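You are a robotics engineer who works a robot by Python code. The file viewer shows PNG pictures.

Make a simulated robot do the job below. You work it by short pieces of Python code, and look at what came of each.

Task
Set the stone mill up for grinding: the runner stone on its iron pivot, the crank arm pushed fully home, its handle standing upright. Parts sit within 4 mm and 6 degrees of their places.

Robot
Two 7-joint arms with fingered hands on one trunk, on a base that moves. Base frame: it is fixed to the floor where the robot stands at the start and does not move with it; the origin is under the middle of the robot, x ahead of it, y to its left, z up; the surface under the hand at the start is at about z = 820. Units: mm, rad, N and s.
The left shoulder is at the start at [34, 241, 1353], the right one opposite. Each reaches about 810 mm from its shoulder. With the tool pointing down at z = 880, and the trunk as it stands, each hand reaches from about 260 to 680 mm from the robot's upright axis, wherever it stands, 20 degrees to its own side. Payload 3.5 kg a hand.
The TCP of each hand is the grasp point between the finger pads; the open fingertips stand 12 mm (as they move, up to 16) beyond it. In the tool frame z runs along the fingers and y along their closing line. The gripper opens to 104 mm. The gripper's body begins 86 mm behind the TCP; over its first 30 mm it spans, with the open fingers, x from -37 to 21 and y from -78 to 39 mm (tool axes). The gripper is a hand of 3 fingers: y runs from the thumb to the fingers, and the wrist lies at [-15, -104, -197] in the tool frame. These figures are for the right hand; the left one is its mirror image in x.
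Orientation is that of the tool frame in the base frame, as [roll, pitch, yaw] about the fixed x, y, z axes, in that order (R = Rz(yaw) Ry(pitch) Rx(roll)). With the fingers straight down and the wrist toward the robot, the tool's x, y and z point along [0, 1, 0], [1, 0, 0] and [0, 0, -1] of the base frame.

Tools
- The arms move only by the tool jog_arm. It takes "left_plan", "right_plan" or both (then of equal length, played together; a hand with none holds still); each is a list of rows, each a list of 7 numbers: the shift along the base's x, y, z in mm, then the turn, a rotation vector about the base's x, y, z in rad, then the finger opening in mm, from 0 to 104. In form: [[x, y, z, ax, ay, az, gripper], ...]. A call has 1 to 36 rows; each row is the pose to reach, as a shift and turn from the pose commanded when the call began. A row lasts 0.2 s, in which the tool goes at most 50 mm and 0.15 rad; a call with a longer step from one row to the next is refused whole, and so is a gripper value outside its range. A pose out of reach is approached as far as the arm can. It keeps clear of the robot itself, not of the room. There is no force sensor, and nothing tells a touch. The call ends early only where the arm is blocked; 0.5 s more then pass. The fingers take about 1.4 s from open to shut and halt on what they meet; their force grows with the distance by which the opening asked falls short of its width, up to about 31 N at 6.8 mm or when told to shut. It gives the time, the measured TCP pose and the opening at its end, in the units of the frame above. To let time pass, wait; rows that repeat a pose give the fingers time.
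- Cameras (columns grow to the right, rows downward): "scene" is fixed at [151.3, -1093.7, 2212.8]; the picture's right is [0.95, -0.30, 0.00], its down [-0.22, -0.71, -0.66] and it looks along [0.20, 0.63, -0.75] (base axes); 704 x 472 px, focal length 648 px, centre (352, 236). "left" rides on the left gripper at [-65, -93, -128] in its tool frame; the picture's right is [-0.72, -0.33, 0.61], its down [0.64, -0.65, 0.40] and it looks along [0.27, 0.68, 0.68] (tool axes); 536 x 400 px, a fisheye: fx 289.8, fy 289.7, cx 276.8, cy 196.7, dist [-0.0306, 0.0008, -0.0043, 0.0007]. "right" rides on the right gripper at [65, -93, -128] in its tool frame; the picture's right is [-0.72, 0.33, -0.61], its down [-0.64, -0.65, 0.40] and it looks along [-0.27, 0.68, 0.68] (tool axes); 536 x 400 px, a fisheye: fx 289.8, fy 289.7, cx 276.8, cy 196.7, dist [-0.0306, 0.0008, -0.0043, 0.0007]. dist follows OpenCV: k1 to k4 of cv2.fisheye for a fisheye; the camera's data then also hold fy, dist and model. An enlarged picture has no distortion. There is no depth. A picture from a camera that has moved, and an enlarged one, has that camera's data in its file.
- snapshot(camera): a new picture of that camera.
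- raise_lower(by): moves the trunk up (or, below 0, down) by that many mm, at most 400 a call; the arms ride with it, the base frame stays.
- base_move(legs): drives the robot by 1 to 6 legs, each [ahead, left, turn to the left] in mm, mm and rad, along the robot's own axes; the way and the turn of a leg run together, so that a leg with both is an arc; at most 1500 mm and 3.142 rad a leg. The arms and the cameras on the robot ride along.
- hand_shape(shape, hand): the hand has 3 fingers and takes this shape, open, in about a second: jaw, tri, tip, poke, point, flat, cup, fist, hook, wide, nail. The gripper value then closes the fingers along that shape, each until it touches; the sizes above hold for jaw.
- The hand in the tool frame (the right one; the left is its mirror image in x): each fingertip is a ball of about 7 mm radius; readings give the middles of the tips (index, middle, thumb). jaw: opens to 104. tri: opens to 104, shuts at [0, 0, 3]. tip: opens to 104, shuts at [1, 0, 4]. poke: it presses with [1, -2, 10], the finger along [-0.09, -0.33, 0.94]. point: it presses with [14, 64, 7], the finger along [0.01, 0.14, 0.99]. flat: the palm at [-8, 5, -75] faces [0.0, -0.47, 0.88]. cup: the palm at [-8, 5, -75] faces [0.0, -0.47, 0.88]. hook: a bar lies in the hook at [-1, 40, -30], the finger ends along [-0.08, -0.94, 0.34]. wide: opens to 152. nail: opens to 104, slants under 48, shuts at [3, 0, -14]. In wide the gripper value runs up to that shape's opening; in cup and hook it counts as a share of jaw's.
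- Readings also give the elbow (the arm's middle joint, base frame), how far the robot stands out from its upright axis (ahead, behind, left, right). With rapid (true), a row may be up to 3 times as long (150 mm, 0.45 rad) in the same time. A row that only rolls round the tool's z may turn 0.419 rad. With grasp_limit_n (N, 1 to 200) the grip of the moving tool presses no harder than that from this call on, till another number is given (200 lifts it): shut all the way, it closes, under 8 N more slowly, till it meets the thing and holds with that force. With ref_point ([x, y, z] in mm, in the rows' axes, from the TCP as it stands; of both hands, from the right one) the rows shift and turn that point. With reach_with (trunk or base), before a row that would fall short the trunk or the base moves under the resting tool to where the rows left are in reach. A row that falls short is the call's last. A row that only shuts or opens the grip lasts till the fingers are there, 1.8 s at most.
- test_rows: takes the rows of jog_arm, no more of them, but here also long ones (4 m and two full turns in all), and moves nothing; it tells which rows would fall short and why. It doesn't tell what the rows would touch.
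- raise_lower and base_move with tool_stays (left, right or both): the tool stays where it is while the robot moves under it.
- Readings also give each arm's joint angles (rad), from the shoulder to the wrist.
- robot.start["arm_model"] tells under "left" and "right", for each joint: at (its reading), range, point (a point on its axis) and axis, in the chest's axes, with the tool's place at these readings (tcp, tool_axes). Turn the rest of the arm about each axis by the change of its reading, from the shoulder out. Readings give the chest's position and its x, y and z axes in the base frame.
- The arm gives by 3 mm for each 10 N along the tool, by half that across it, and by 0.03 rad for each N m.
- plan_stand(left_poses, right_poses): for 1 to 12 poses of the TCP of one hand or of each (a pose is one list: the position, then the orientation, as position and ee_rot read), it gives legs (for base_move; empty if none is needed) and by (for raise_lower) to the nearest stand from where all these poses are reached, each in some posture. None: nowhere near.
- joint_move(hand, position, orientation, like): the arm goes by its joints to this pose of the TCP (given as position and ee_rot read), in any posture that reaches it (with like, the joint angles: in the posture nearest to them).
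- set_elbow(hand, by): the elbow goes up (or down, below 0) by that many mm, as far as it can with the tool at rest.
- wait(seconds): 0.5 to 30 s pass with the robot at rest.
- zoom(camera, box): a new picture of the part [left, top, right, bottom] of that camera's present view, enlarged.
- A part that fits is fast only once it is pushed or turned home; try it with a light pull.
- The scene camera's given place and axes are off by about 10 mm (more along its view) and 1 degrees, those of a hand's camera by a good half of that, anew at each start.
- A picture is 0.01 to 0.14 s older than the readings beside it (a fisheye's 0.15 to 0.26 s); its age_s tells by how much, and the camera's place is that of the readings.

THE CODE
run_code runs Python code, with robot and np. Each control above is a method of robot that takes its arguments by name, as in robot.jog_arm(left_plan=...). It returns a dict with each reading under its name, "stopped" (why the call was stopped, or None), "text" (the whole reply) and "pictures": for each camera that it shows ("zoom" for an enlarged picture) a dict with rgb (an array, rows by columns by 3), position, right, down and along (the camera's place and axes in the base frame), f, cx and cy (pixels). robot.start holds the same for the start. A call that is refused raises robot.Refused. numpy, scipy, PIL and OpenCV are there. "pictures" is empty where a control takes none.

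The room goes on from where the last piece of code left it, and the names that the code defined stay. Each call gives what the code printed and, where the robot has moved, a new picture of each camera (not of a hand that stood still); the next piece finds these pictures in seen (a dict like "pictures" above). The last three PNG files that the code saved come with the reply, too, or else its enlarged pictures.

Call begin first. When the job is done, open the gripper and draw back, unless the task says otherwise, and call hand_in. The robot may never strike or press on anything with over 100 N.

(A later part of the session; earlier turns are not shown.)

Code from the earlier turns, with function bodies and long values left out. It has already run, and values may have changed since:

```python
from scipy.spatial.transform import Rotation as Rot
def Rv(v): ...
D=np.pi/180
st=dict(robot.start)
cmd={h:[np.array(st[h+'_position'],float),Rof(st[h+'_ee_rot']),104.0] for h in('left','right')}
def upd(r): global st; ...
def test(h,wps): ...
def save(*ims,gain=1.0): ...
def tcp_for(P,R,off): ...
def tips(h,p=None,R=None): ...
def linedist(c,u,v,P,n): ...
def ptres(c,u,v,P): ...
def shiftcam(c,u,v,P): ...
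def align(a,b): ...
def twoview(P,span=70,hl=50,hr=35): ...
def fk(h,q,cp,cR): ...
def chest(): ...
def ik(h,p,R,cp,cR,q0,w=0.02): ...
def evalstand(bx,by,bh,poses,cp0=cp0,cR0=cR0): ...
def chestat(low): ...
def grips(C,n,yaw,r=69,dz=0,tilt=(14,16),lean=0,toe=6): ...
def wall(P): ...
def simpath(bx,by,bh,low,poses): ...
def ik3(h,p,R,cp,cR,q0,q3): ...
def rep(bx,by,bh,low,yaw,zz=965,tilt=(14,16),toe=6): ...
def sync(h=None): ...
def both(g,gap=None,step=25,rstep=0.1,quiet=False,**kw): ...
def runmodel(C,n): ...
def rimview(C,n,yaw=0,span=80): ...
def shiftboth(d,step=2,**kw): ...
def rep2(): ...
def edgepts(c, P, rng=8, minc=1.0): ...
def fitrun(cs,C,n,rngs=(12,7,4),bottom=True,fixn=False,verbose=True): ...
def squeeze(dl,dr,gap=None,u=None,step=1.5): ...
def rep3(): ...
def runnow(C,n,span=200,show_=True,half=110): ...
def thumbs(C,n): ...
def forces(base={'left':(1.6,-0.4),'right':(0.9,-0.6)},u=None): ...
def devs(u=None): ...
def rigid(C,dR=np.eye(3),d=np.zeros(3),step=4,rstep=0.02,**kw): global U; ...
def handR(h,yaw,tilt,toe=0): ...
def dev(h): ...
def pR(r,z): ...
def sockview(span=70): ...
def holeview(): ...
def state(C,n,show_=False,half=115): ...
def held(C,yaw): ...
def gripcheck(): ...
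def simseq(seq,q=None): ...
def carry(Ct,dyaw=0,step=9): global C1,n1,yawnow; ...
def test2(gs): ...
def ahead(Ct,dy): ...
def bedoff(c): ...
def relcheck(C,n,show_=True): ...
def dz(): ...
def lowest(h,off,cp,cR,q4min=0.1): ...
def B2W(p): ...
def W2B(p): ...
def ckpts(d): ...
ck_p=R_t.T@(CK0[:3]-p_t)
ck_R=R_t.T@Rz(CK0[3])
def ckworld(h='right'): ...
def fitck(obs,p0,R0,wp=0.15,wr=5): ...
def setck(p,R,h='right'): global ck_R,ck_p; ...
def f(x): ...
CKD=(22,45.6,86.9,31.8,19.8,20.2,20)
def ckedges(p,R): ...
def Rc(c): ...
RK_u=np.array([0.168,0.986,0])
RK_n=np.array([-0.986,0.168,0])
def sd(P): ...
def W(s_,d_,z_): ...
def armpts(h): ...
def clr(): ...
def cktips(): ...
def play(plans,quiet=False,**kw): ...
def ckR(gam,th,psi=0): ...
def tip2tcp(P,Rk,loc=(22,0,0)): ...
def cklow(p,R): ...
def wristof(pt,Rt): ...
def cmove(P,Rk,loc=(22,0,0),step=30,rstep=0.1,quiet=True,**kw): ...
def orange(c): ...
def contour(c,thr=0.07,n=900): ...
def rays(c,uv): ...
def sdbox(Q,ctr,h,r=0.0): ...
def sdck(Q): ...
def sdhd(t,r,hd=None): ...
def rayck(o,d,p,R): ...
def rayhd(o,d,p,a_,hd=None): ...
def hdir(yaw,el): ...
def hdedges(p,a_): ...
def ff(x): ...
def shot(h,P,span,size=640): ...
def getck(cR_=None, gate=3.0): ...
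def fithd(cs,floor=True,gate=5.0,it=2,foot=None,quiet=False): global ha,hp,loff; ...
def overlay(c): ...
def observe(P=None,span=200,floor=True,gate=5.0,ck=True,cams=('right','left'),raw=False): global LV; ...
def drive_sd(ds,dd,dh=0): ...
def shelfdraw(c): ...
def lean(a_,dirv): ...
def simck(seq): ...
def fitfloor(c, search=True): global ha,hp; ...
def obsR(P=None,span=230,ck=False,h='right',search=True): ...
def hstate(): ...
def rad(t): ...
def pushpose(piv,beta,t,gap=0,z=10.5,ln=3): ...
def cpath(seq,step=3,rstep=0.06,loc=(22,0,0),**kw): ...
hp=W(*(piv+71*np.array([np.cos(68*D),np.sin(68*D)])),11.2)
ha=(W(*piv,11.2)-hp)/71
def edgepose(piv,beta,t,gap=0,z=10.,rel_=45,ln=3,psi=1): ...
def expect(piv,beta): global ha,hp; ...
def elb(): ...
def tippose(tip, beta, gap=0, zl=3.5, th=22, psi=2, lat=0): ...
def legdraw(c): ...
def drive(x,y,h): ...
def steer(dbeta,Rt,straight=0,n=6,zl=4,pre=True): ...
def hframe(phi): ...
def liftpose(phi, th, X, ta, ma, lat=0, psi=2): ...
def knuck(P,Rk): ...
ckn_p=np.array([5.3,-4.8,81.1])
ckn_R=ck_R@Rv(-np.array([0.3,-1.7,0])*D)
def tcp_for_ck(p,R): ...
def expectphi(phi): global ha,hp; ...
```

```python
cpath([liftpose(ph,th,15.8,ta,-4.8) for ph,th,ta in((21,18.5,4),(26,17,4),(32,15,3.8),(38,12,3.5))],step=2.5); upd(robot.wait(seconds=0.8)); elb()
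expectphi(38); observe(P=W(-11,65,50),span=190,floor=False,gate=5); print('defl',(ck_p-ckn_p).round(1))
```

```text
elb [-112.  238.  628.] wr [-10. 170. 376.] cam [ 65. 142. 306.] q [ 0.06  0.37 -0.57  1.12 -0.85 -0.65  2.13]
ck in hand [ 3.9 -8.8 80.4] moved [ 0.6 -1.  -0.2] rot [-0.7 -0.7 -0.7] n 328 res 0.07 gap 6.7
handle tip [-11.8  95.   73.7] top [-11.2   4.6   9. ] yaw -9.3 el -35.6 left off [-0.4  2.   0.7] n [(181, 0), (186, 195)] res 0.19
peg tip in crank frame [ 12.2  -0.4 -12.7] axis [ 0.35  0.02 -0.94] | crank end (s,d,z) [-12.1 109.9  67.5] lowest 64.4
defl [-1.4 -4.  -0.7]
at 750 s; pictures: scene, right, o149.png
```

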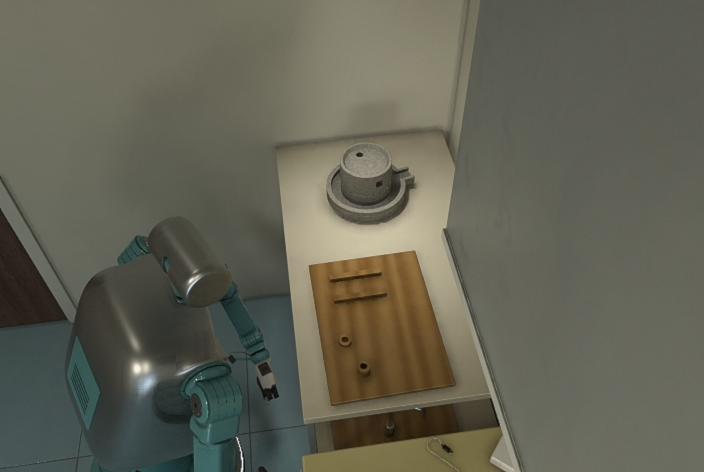

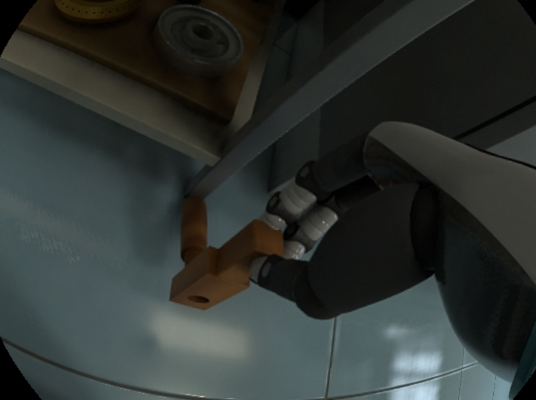

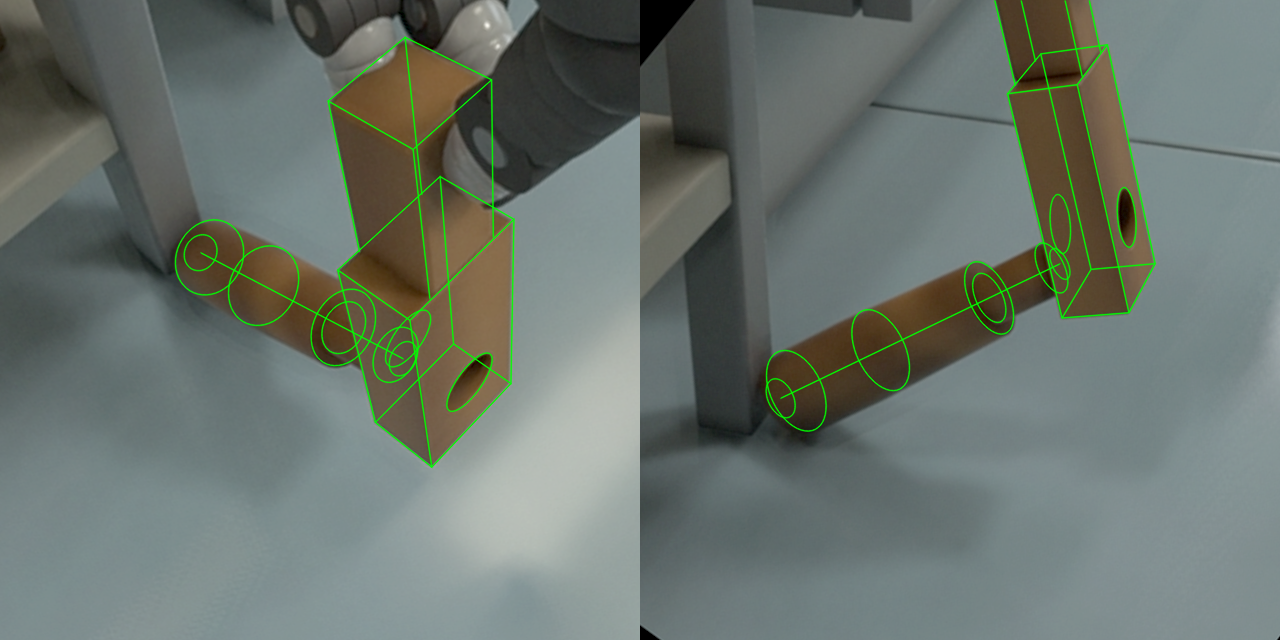

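```python
cpath([liftpose(ph,th,16.5,ta,-4.8) for ph,th,ta in((42,9,2.5),(45,5,1.8),(47,1,1.5),(48,-3,1.5))],step=1.5,rstep=0.025); upd(robot.wait(seconds=0.8)); elb()
expectphi(47); observe(P=W(-11,60,55),span=190,floor=False,gate=6); print('defl',(ck_p-ckn_p).round(1))
```

```text
elb [-95. 262. 626.] wr [ -9. 238. 361.] cam [ 66. 192. 300.] q [ 0.02  0.29 -0.63  0.97 -1.4  -0.84  2.66]
ck in hand [ 4.2 -6.9 80.7] moved [0.3 1.9 0.3] rot [0.  1.2 0.3] n 314 res 0.07 gap 6.7
handle tip [-11.5  80.6  87.6] top [-13.    5.4   5.6] yaw -10.8 el -47.5 left off [-1.1  4.7  2.8] n [(311, 0), (162, 167)] res 0.36
peg tip in crank frame [ 13.6  -1.1 -16.3] axis [ 0.75  0.05 -0.66] | crank end (s,d,z) [-12.8  96.6  78.8] lowest 78.2
defl [-1.1 -2.1 -0.4]
at 755 s; pictures: scene, right, o150.png
```

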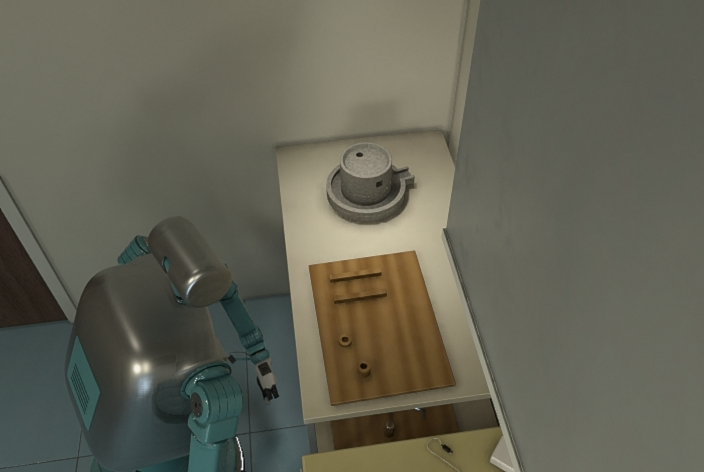

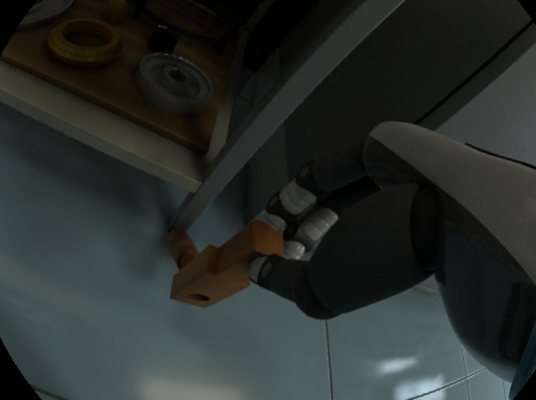

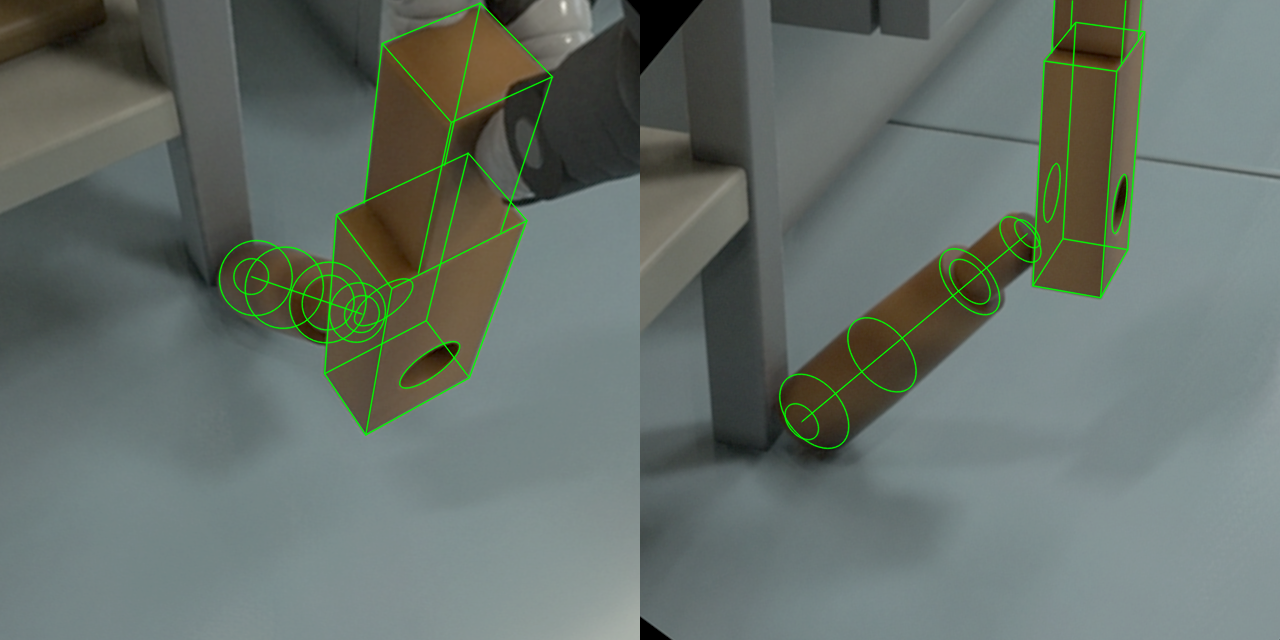

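```python
seq=[liftpose(ph,th,19.5,ta,-7.8) for ph,th,ta in((51,-4,4.0),(54,-5.5,4.0),(57,-7,4.2))]
r=test('right',[tip2tcp(*a_) for a_ in seq+[liftpose(57,-7,8.4,7,-7.8),liftpose(60,-10,8.4,7,-7.8)]])
if 'every row' in r['text']:
    cpath(seq,step=1.5,rstep=0.02); upd(robot.wait(seconds=0.8)); elb()
    expectphi(57); observe(P=W(-11,55,60),span=190,floor=False,gate=6,raw=True); print('defl',(ck_p-ckn_p).round(1))
```

```text
every row is in reach
right fingertips at the last pose, as now bent (base frame): [[150.0, -418.0, 176.0], [131.0, -428.0, 174.0], [124.0, -414.0, 172.0]]
   elb [-93. 263. 625.] wr [-10. 246. 358.] cam [ 65. 196. 301.] q [ 0.02  0.28 -0.65  0.94 -1.47 -0.9   2.75]
ck in hand [ 4.2 -6.6 80.8] moved [-0.   0.3  0.1] rot [0.  0.3 0.1] n 321 res 0.08 gap 6.7
handle tip [-13.7  70.9  93.7] top [-12.8   6.9   2.7] yaw -8.8 el -54.9 left off [-2.   5.   1.1] n [(181, 0), (167, 166)] res 0.25
peg tip in crank frame [ 15.5   1.7 -16.9] axis [ 0.87  0.02 -0.5 ] | crank end (s,d,z) [-12.   87.2  85.7] lowest 84.4
defl [-1.1 -1.8 -0.3]
at 757 s; pictures: scene, right, o151.png, o152.png
```

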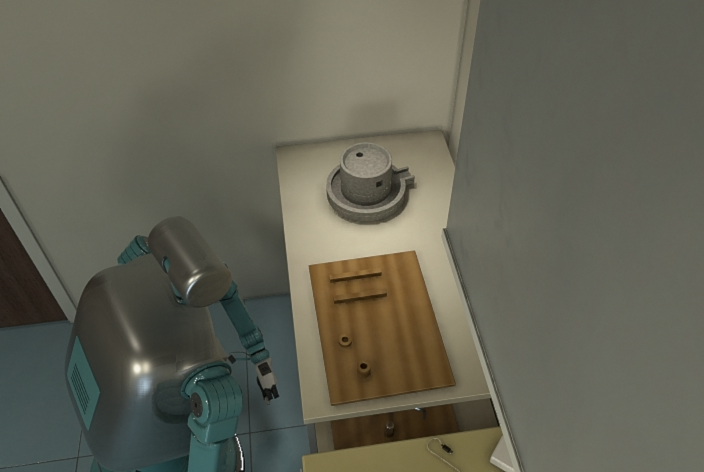

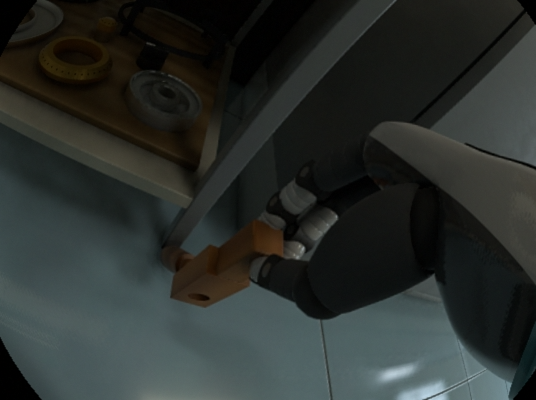

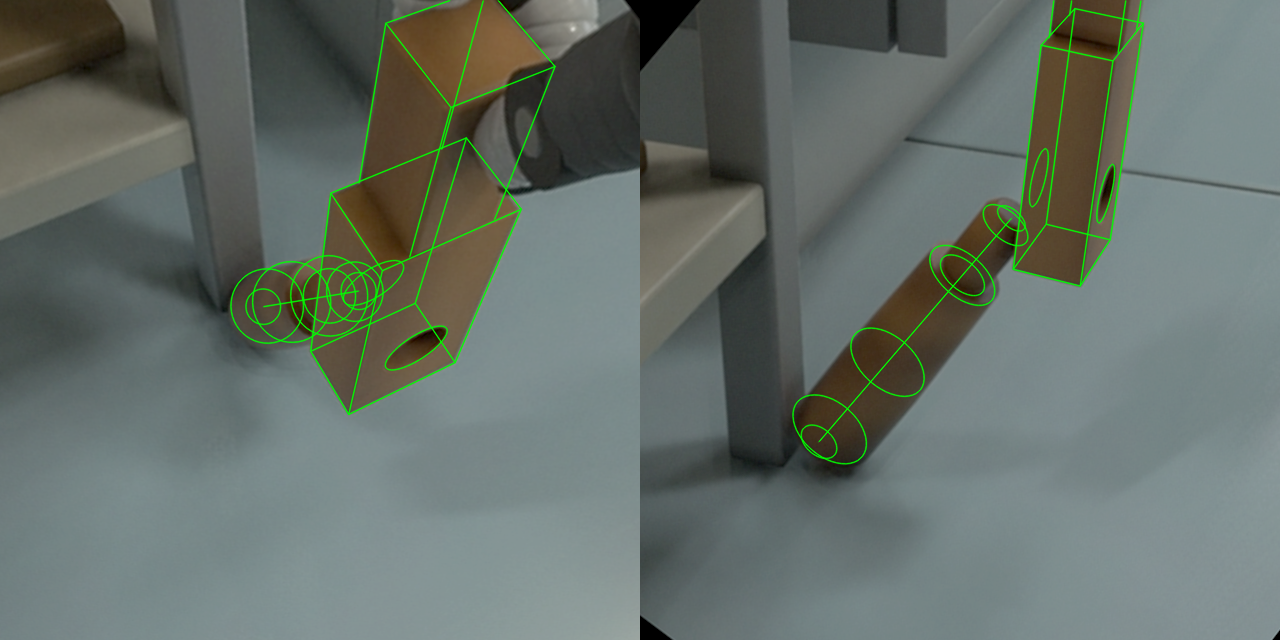

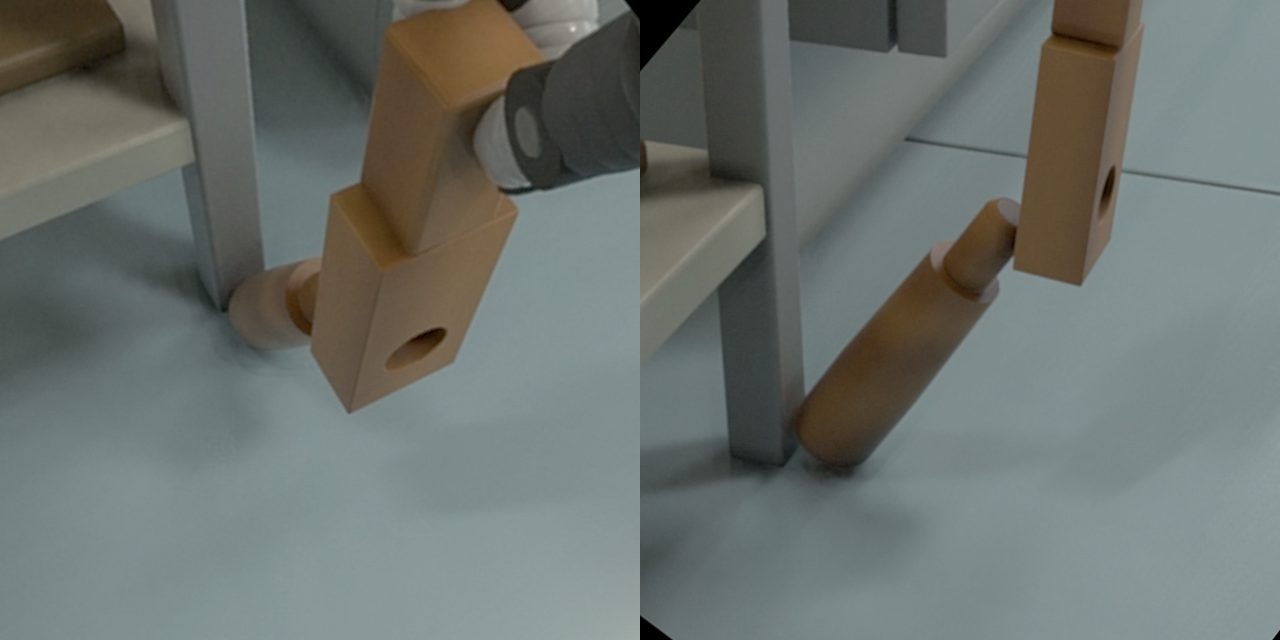

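```python
Pk=W(-12,76,92)
a0=shot('left',Pk,60)
def cnow():
    pt,Rt=cmd['right'][:2]; R=Rt@ckn_R; return pt+Rt@ckn_p+R[:,0]*22,R
P,Rk=cnow(); cpath([(P+Rk[:,0]*2,Rk)],step=0.7); upd(robot.wait(seconds=0.8))
getck(); print('defl',(ck_p-ckn_p).round(1))
a1=shot('left',Pk,60); save(a0,a1,gain=1.8)
```

```text
ck in hand [ 4.2 -6.5 80.8] moved [ 0.   0.1 -0. ] rot [ 0.  0. -0.] n 317 res 0.08 gap 6.7
defl [-1.1 -1.7 -0.3]
at 759 s; pictures: scene, o153.png
```

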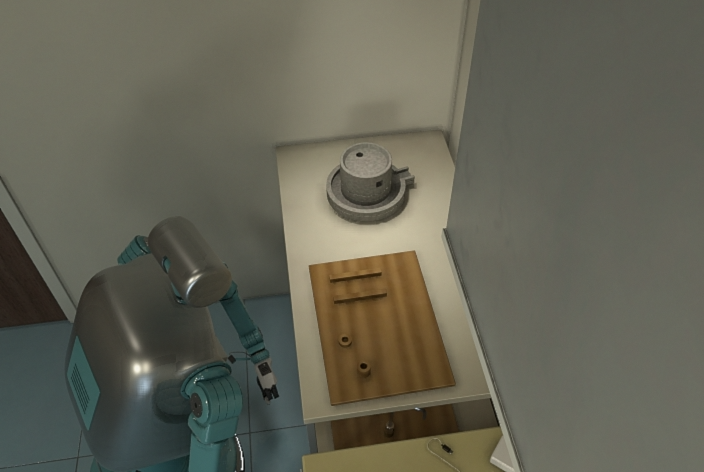

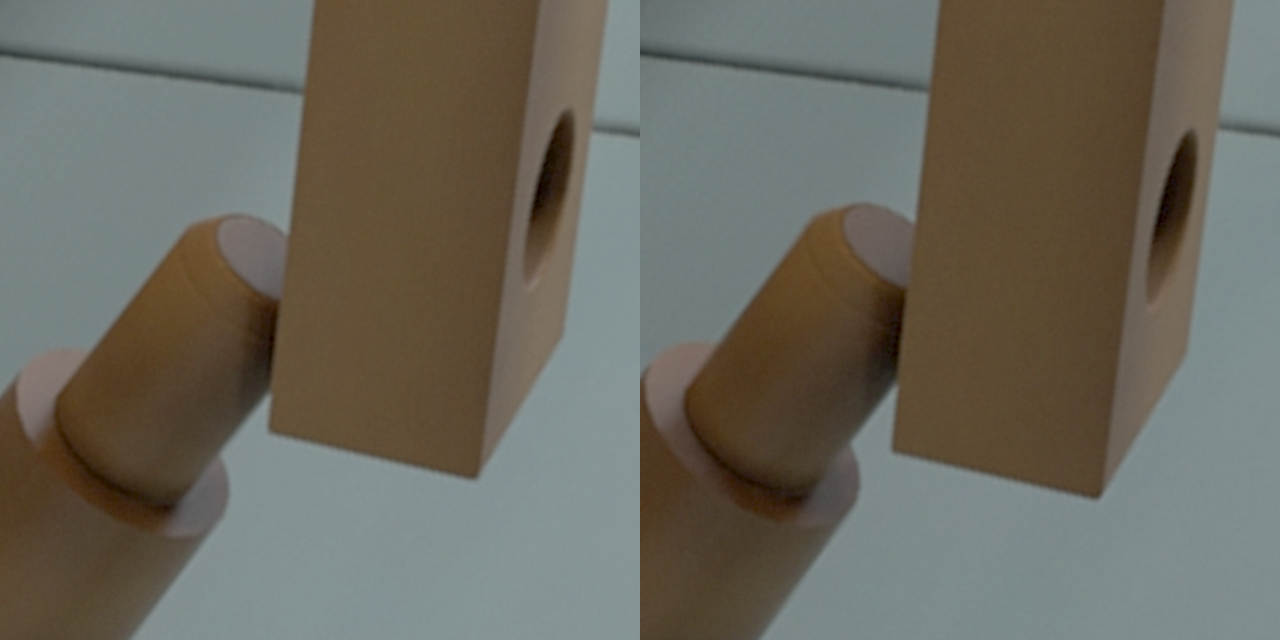

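```python
ckn_p=ck_p.copy(); ckn_R=ck_R.copy()
P,Rk=cnow(); cpath([(P+Rk[:,0]*8,Rk)],step=1.2); upd(robot.wait(seconds=0.6)); a0=shot('left',Pk,60)
cpath([(P+Rk[:,0]*13,Rk)],step=1.0); upd(robot.wait(seconds=0.8)); a1=shot('left',Pk,60); save(a0,a1,gain=1.8); elb()
observe(P=W(-11,55,60),span=190,floor=False,gate=5); print('defl',(ck_p-ckn_p).round(1))
```

```text
elb [-74. 252. 616.] wr [ -9. 244. 344.] cam [ 66. 194. 286.] q [ 0.09  0.24 -0.68  0.79 -1.51 -0.9   2.84]
ck in hand [ 4.2 -6.4 80.9] moved [-0.1  0.1  0.1] rot [0.1 0.1 0. ] n 316 res 0.07 gap 6.7
handle tip [-14.6  72.7  93.2] top [-14.8   7.5   3.1] yaw -9.9 el -54.1 left off [-2.8  5.5  2.5] n [(214, 0), (174, 187)] res 0.3
peg tip in crank frame [  1.4   0.9 -14.9] axis [ 0.86  0.03 -0.51] | crank end (s,d,z) [-13.3  85.6  71.3] lowest 70.0
defl [-0.1  0.1  0.1]
at 764 s; pictures: scene, right, o154.png, o155.png
```

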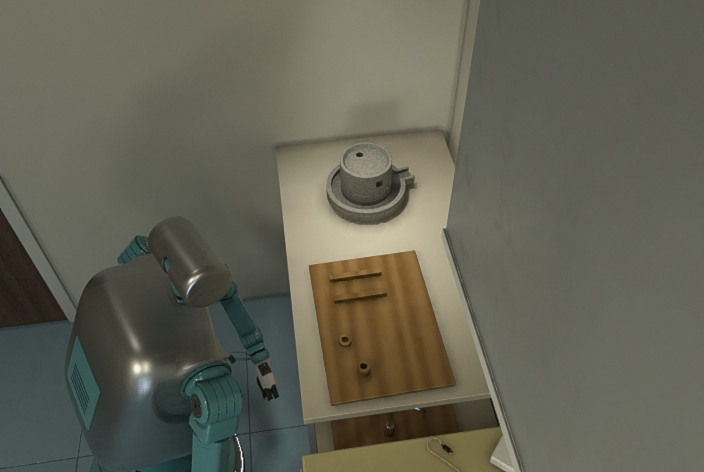

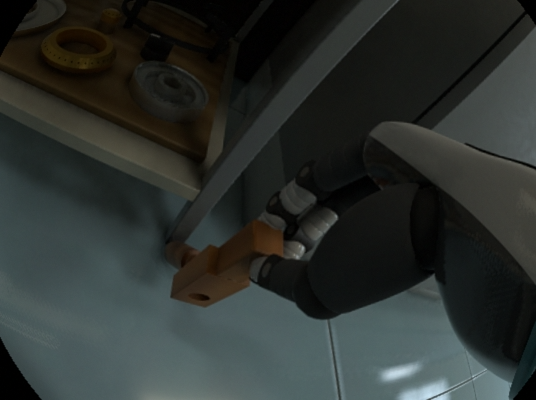

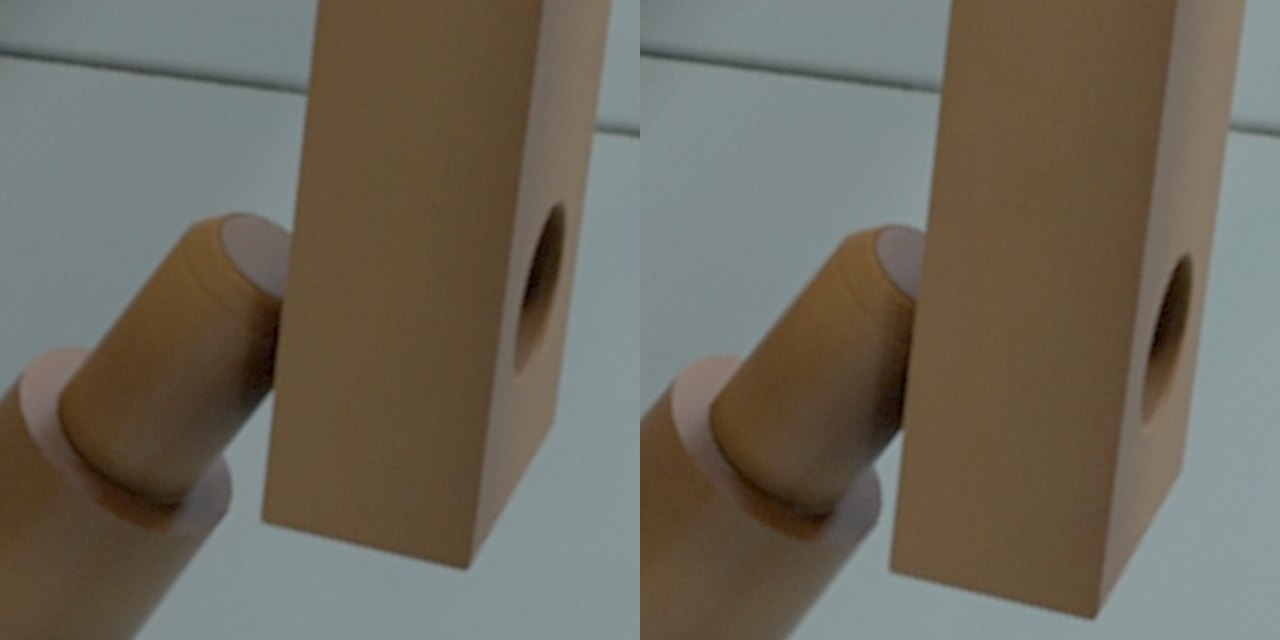

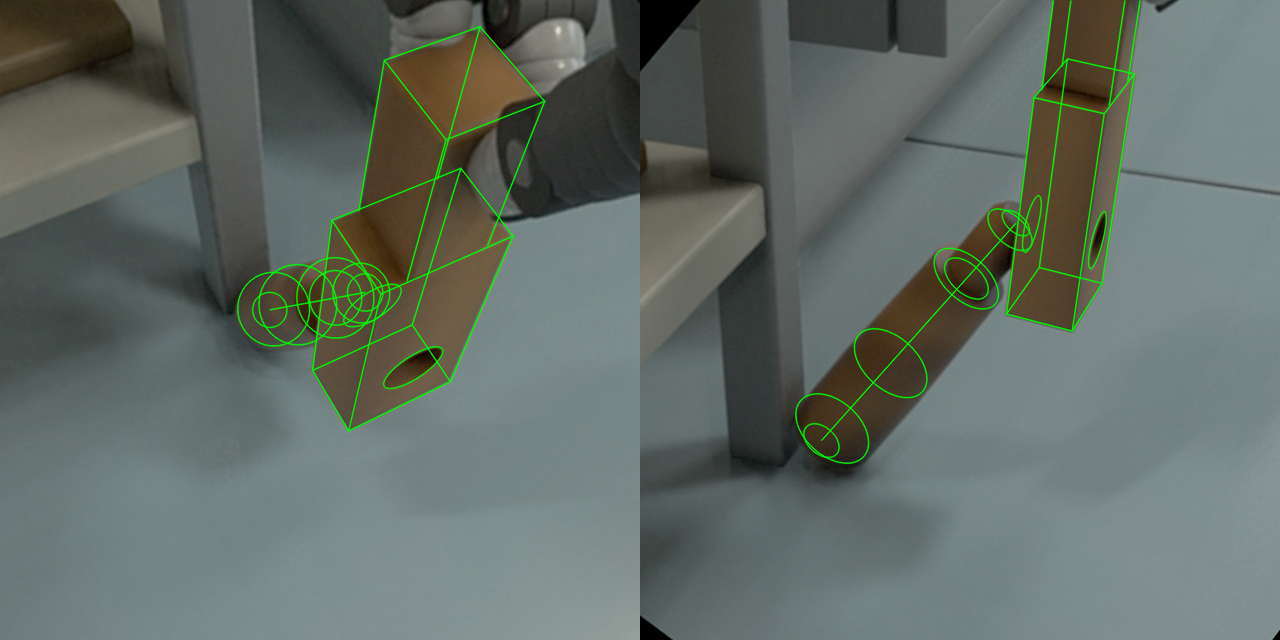

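```python
P,Rk=cnow(); cpath([(P+Rk[:,0]*3.5,Rk)],step=1.0); upd(robot.wait(seconds=0.6))
def Anow():
    P,Rk=cnow(); A_=P+Rk@np.array([8.4-22,0,-CKD[4]/2])
    from scipy.optimize import brentq
    ph=brentq(lambda ph:(A_-hframe(ph)[0])@hframe(ph)[2]+7.8,0,85); tip,w,m=hframe(ph)
    th=np.arcsin((-Rk[:,0])@(-RK_n))/D
    return ph,-(A_-tip)@w,(A_-tip)@RK_u,th,Rot.from_matrix(Rk@ckR(-9.7,th,2).T).as_rotvec()/D
print(Anow()); a0=shot('left',Pk,60); getck(); print('defl',(ck_p-ckn_p).round(1))
ph0,ta0,lat0,th0,_=Anow()
seq=[liftpose(ph0+(36-ph0)*i/5,th0+(6-th0)*i/5,8.4,ta0,-7.8,lat=lat0) for i in range(1,6)]
cpath(seq,step=2.5,rstep=0.025); upd(robot.wait(seconds=0.8)); elb()
expectphi(36); observe(P=W(-11,65,50),span=190,floor=False,gate=5); print('defl',(ck_p-ckn_p).round(1))
a1=shot('left',hp,60); save(a0,a1,gain=1.8)
```

```text
(53.2517993104625, np.float64(9.099441392635804), np.float64(-0.07964777860879452), np.float64(-5.400869817653344), array([-0.437,  0.09 ,  0.704]))
ck in hand [ 4.2 -6.5 80.9] moved [ 0. -0.  0.] rot [-0.1 -0.  -0. ] n 317 res 0.08 gap 6.7
defl [-0.   0.1  0.1]
   elb [-81. 243. 616.] wr [-10. 208. 348.] cam [ 65. 170. 283.] q [ 0.1   0.27 -0.6   0.86 -1.29 -0.68  2.58]
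ck in hand [ 3.7 -6.8 80.9] moved [-0.4 -0.4  0. ] rot [ 0.1 -0.4  0.1] n 304 res 0.08 gap 6.7
handle tip [-12.8  95.5  74.1] top [-10.6   5.9   8.3] yaw -8.2 el -36.3 left off [-2.   2.4  0.5] n [(236, 0), (178, 198)] res 0.19
peg tip in crank frame [-4.1  0.2 -8.4] axis [ 0.5  -0.   -0.87] | crank end (s,d,z) [-11.7 106.8  49.2] lowest 47.5
defl [-0.5 -0.3  0.1]
at 769 s; pictures: scene, right, o156.png, o157.png
```

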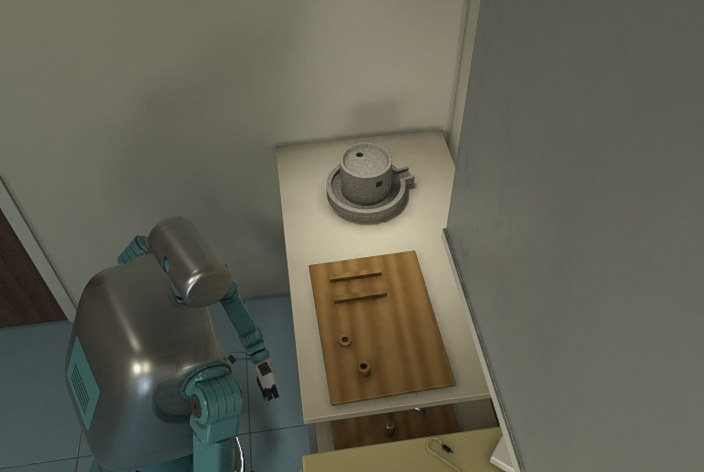

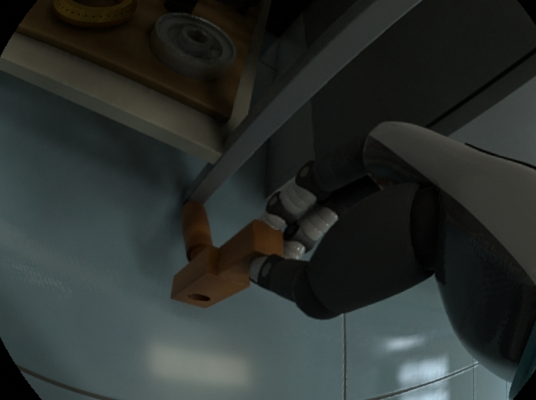

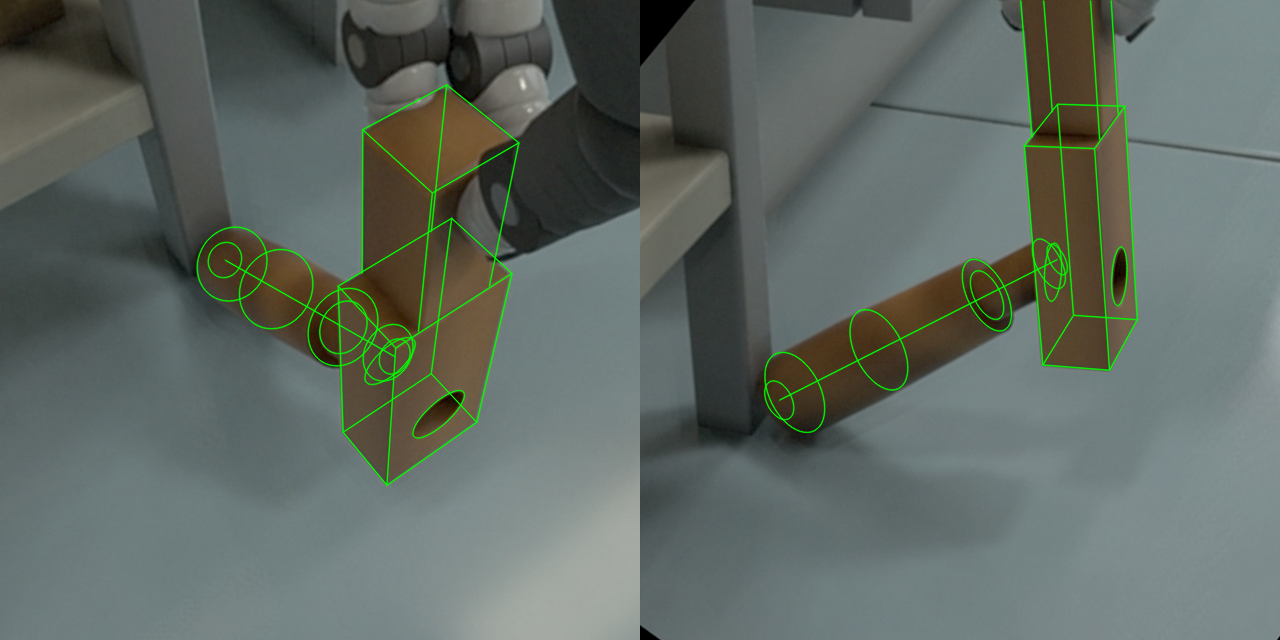

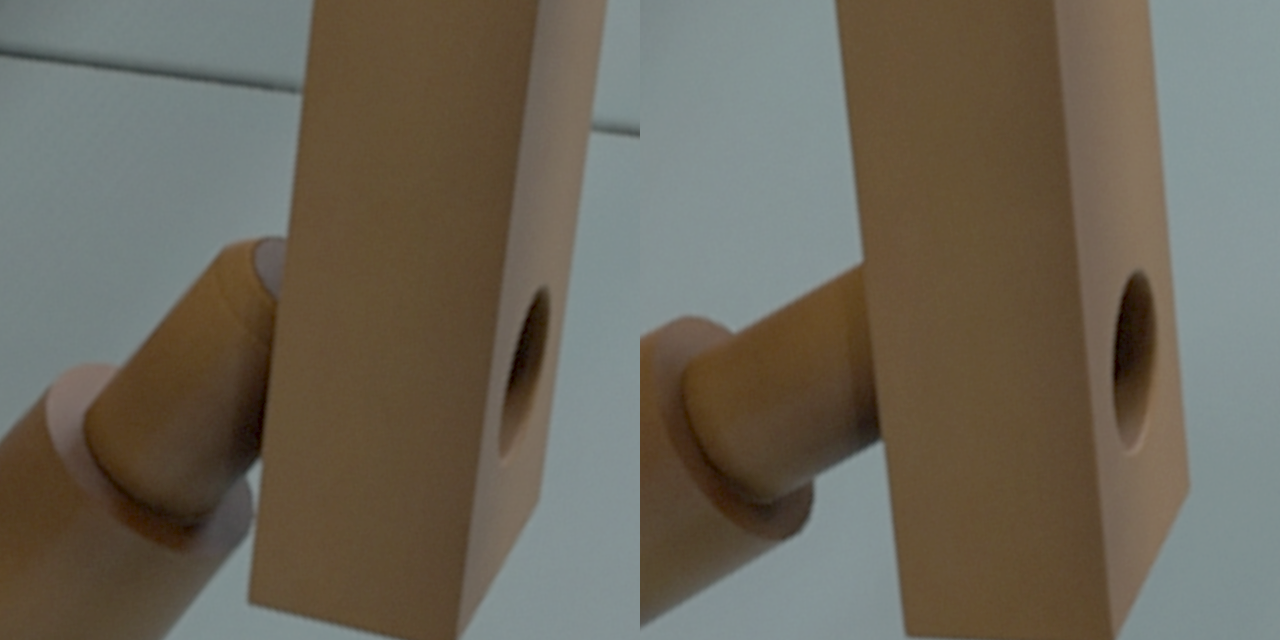

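```python
ph0,ta0,lat0,th0,_=Anow()
seq=[liftpose(ph0+(14-ph0)*i/6,th0+(13.5-th0)*i/6,8.4,ta0+0.5*i/6,-7.8,lat=lat0,psi=2) for i in range(1,7)]
cpath(seq,step=2.5,rstep=0.025); upd(robot.wait(seconds=0.5))
cpath([liftpose(14,13.5,8.4,16,-7.8,lat=lat0)],step=1.5); upd(robot.wait(seconds=0.8)); elb()
expectphi(14); observe(P=W(-11,65,35),span=190,floor=False,gate=5); print('defl',(ck_p-ckn_p).round(1))
```

```text
elb [-45. 208. 602.] wr [ -8. 173. 327.] cam [ 66. 144. 256.] q [ 0.27  0.21 -0.6   0.58 -1.23 -0.5   2.55]
ck in hand [  1.1 -10.4  80.1] moved [-2.7 -3.5 -0.9] rot [ 5.6 -3.8 -0.1] n 335 res 0.46 gap 6.8
handle tip [-11.8 109.5  40.5] top [-10.8   2.2  11.5] yaw -9.1 el -15.1 left off [ 0.4 -3.4 -3.6] n [(176, 0), (198, 170)] res 0.26
peg tip in crank frame [-3.2 -2.  -3.8] axis [-0.06 -0.11 -0.99] | crank end (s,d,z) [-12.6 121.3  17.9] lowest 14.6
defl [-3.2 -3.9 -0.7]
at 776 s; pictures: scene, right, o158.png
```

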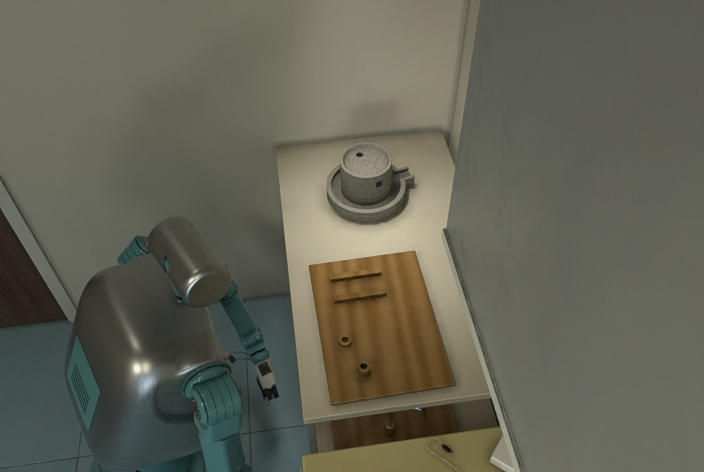

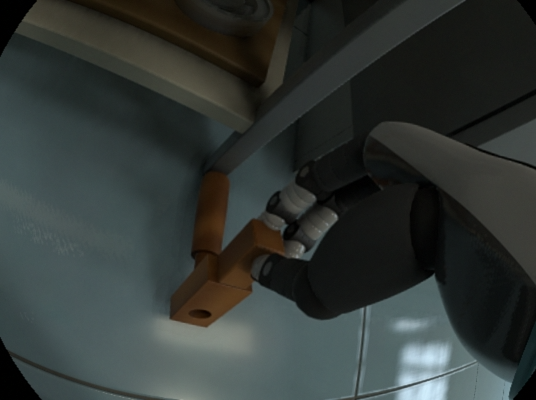

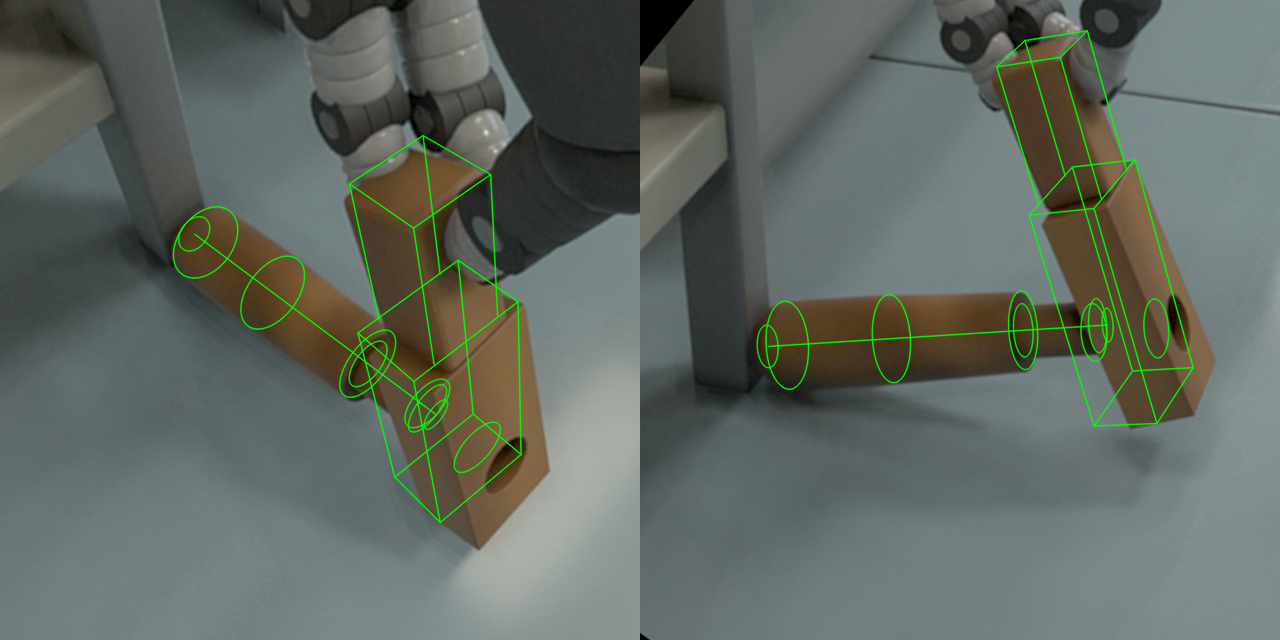

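```python
save(*LV,gain=1.8)
a0=shot('left',hp,60); p,R=ckworld(); a1=shot('right',p+R[:,2]*10,60); save(a0,a1,gain=2)
print(st['right_fingertips'],st['right_finger_gap'])
```

```text
[[9.4, 16.8, 5.6], [-9.5, 4.6, 2.5], [0.4, -7.2, 1.5]] 6.8
at 776 s; pictures: o159.png, o160.png
```

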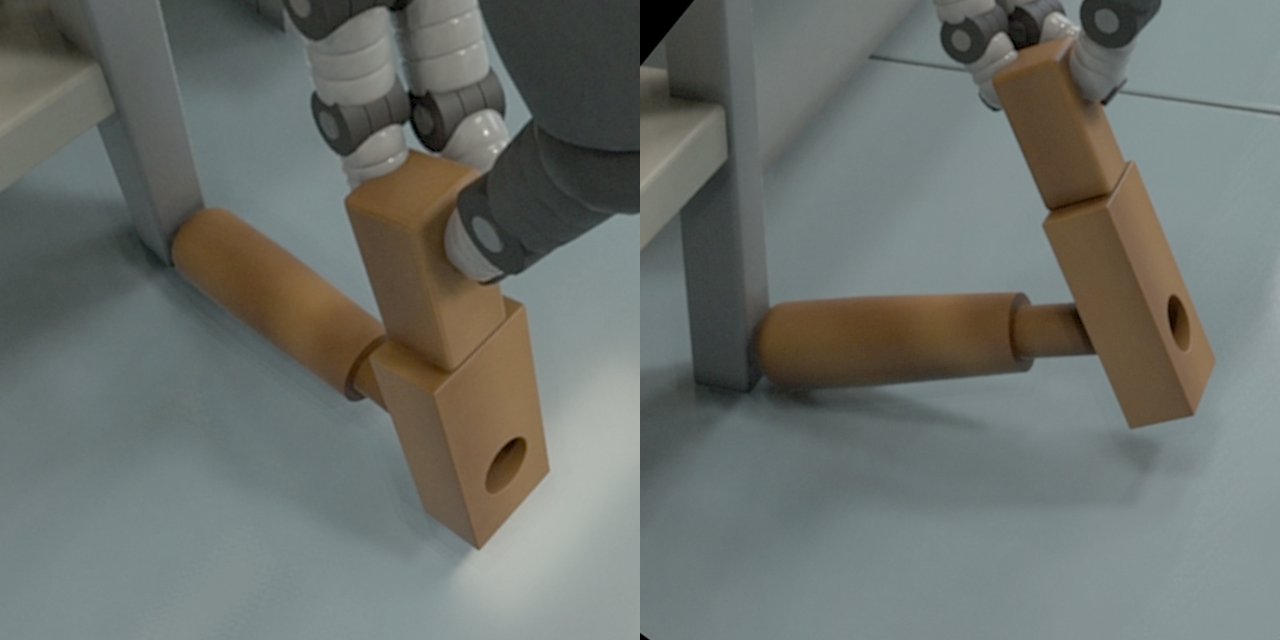

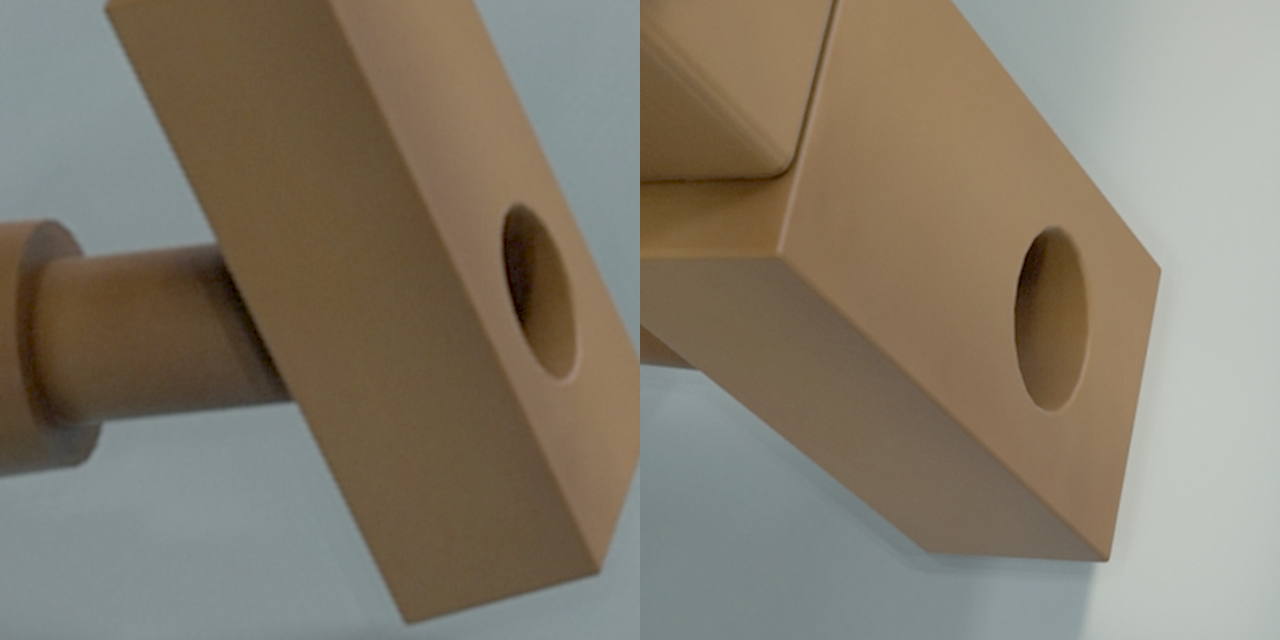

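```python
cr,cl=LV; p,R=ckworld()
oR=[(cr,'tRb',344,201),(cr,'tLb',411,150),(cr,'tRt',412,234),(cr,'sRb',368,357),(cr,'sRt',434,395),(cr,'sLt',524,305),(cr,'eRt',479,549),(cr,'eLt',550,470),(cr,'eRb',425,511),(cr,'ht',506,465)]
pa,Ra=fitck(oR,p,R,wp=0.02,wr=0.5); setck(pa,Ra); getck(); cktips(); print('defl',(ck_p-ckn_p).round(1),Rot.from_matrix(ckn_R.T@ck_R).as_rotvec()/D)
loff=np.zeros(3); observe(P=W(-11,75,45),span=190,floor=False,gate=4,ck=False)
```

```text
fit shift [-8.6  1.7  1.3] rot [2.9 5.9 6.4] res 0.46
ck in hand [ -1.  -19.6  78.1] moved [ 0.6 -0.7 -1.8] rot [ 0.7 -0.6 -0.4] n 271 res 0.13 gap 6.8
   tip in crank frame [-80.8   2.5 -12.5]
   tip in crank frame [-77.9  16.5   5.2]
   tip in crank frame [-76.4   3.3  13.1]
defl [ -5.2 -13.1  -2.7] [ -0.106 -11.27    0.133]
handle tip [-12.2 110.5  40.7] top [-10.3   2.9  12.5] yaw -8.7 el -14.7 left off [-2.1  1.8  0.4] n [(171, 0), (166, 177)] res 0.16
peg tip in crank frame [ -4.5  -0.2 -12.2] axis [-0.19 -0.01 -0.98] | crank end (s,d,z) [-11.7 132.9  22.1] lowest 17.3
at 776 s; pictures: o161.png
```

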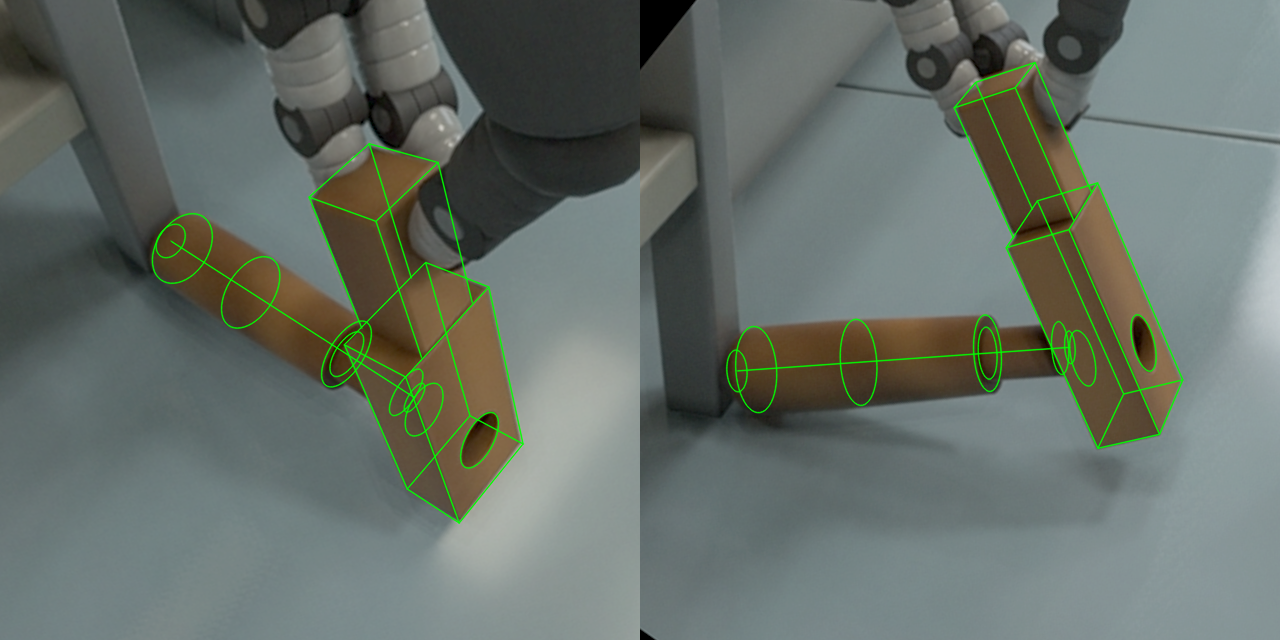

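```python
ckn0=(ckn_p.copy(),ckn_R.copy())
ckn_p=ck_p.copy(); ckn_R=ck_R.copy()
P,Rk=cnow(); B_=P+Rk@np.array([-8.4-22,0,-CKD[4]/2]); tip,w,m=hframe(14.7)
ta0=-(B_-tip)@w; ma0=(B_-tip)@m; lat0=(B_-tip)@RK_u; th0=np.arcsin(Rk[:,0]@RK_n)/D
dR=Rot.from_matrix(Rk@ckR(-9.7,th0,2).T).as_rotvec()/D
print(ta0,ma0,lat0,th0,dR)
seq=[liftpose(14.7+(42-14.7)*i/6,th0+(10-th0)*i/6,-8.4,ta0-min(2.5,1.2*i),ma0,lat=lat0) for i in range(1,7)]
simck(seq[-1:]); print([round(knuck(*a_)) for a_ in seq]); r=test('right',[tip2tcp(*a_) for a_ in seq])
if 'every row' in r['text']:
    cpath(seq[:2],step=2.5,rstep=0.025); upd(robot.wait(seconds=0.6)); getck(gate=4); cktips()
    cpath(seq[2:],step=2.5,rstep=0.025); upd(robot.wait(seconds=0.8)); elb(); getck(gate=4)
    expectphi(42); observe(P=W(-11,65,55),span=190,floor=False,gate=5); cktips()
```

```text
2.9909695117767883 6.441745206987924 -1.316361689783676 24.75214390619286 [0.039 0.001 0.514]
tip [-13.  99.  58.] e 0.0 q4 0.75 elb [-69. 239. 612.] forearm d 228.0 wr [ -9. 221. 339.] low 55.6
[33, 36, 38, 39, 40, 40]
every row is in reach
right fingertips at the last pose, as now bent (base frame): [[161.0, -420.0, 158.0], [141.0, -431.0, 158.0], [135.0, -417.0, 158.0]]
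ck in hand [ -1.  -18.6  78. ] moved [-0.  1. -0.] rot [0.3 0.6 0.4] n 275 res 0.11 gap 6.8
   tip in crank frame [-80.3   2.6 -12.5]
   tip in crank frame [-77.5  16.7   5.1]
   tip in crank frame [-76.2   3.5  13.1]
   elb [-71. 241. 613.] wr [ -8. 221. 341.] cam [ 66. 174. 280.] q [ 0.13  0.25 -0.65  0.77 -1.44 -0.8   2.78]
ck in hand [ -0.2 -17.8  78.6] moved [0.9 0.8 0.6] rot [-0.5  0.9 -0.5] n 358 res 0.1 gap 6.8
ck in hand [ -0.2 -17.9  78.5] moved [ 0.  -0.1 -0.1] rot [-0.5 -0.  -0.1] n 255 res 0.09 gap 6.8
handle tip [-13.5  87.3  81.6] top [-9.3  5.7  6.1] yaw -6.7 el -42.7 left off [-1.5  4.3  1. ] n [(180, 0), (179, 196)] res 0.23
peg tip in crank frame [-3.7  0.4 -8.5] axis [ 0.56 -0.01 -0.83] | crank end (s,d,z) [-12.4  99.7  57.6] lowest 55.5
   tip in crank frame [-80.3   2.7 -12.6]
   tip in crank frame [-77.9  16.4   5.3]
   tip in crank frame [-76.6   3.1  13.1]
at 782 s; pictures: scene, right, o162.png
```

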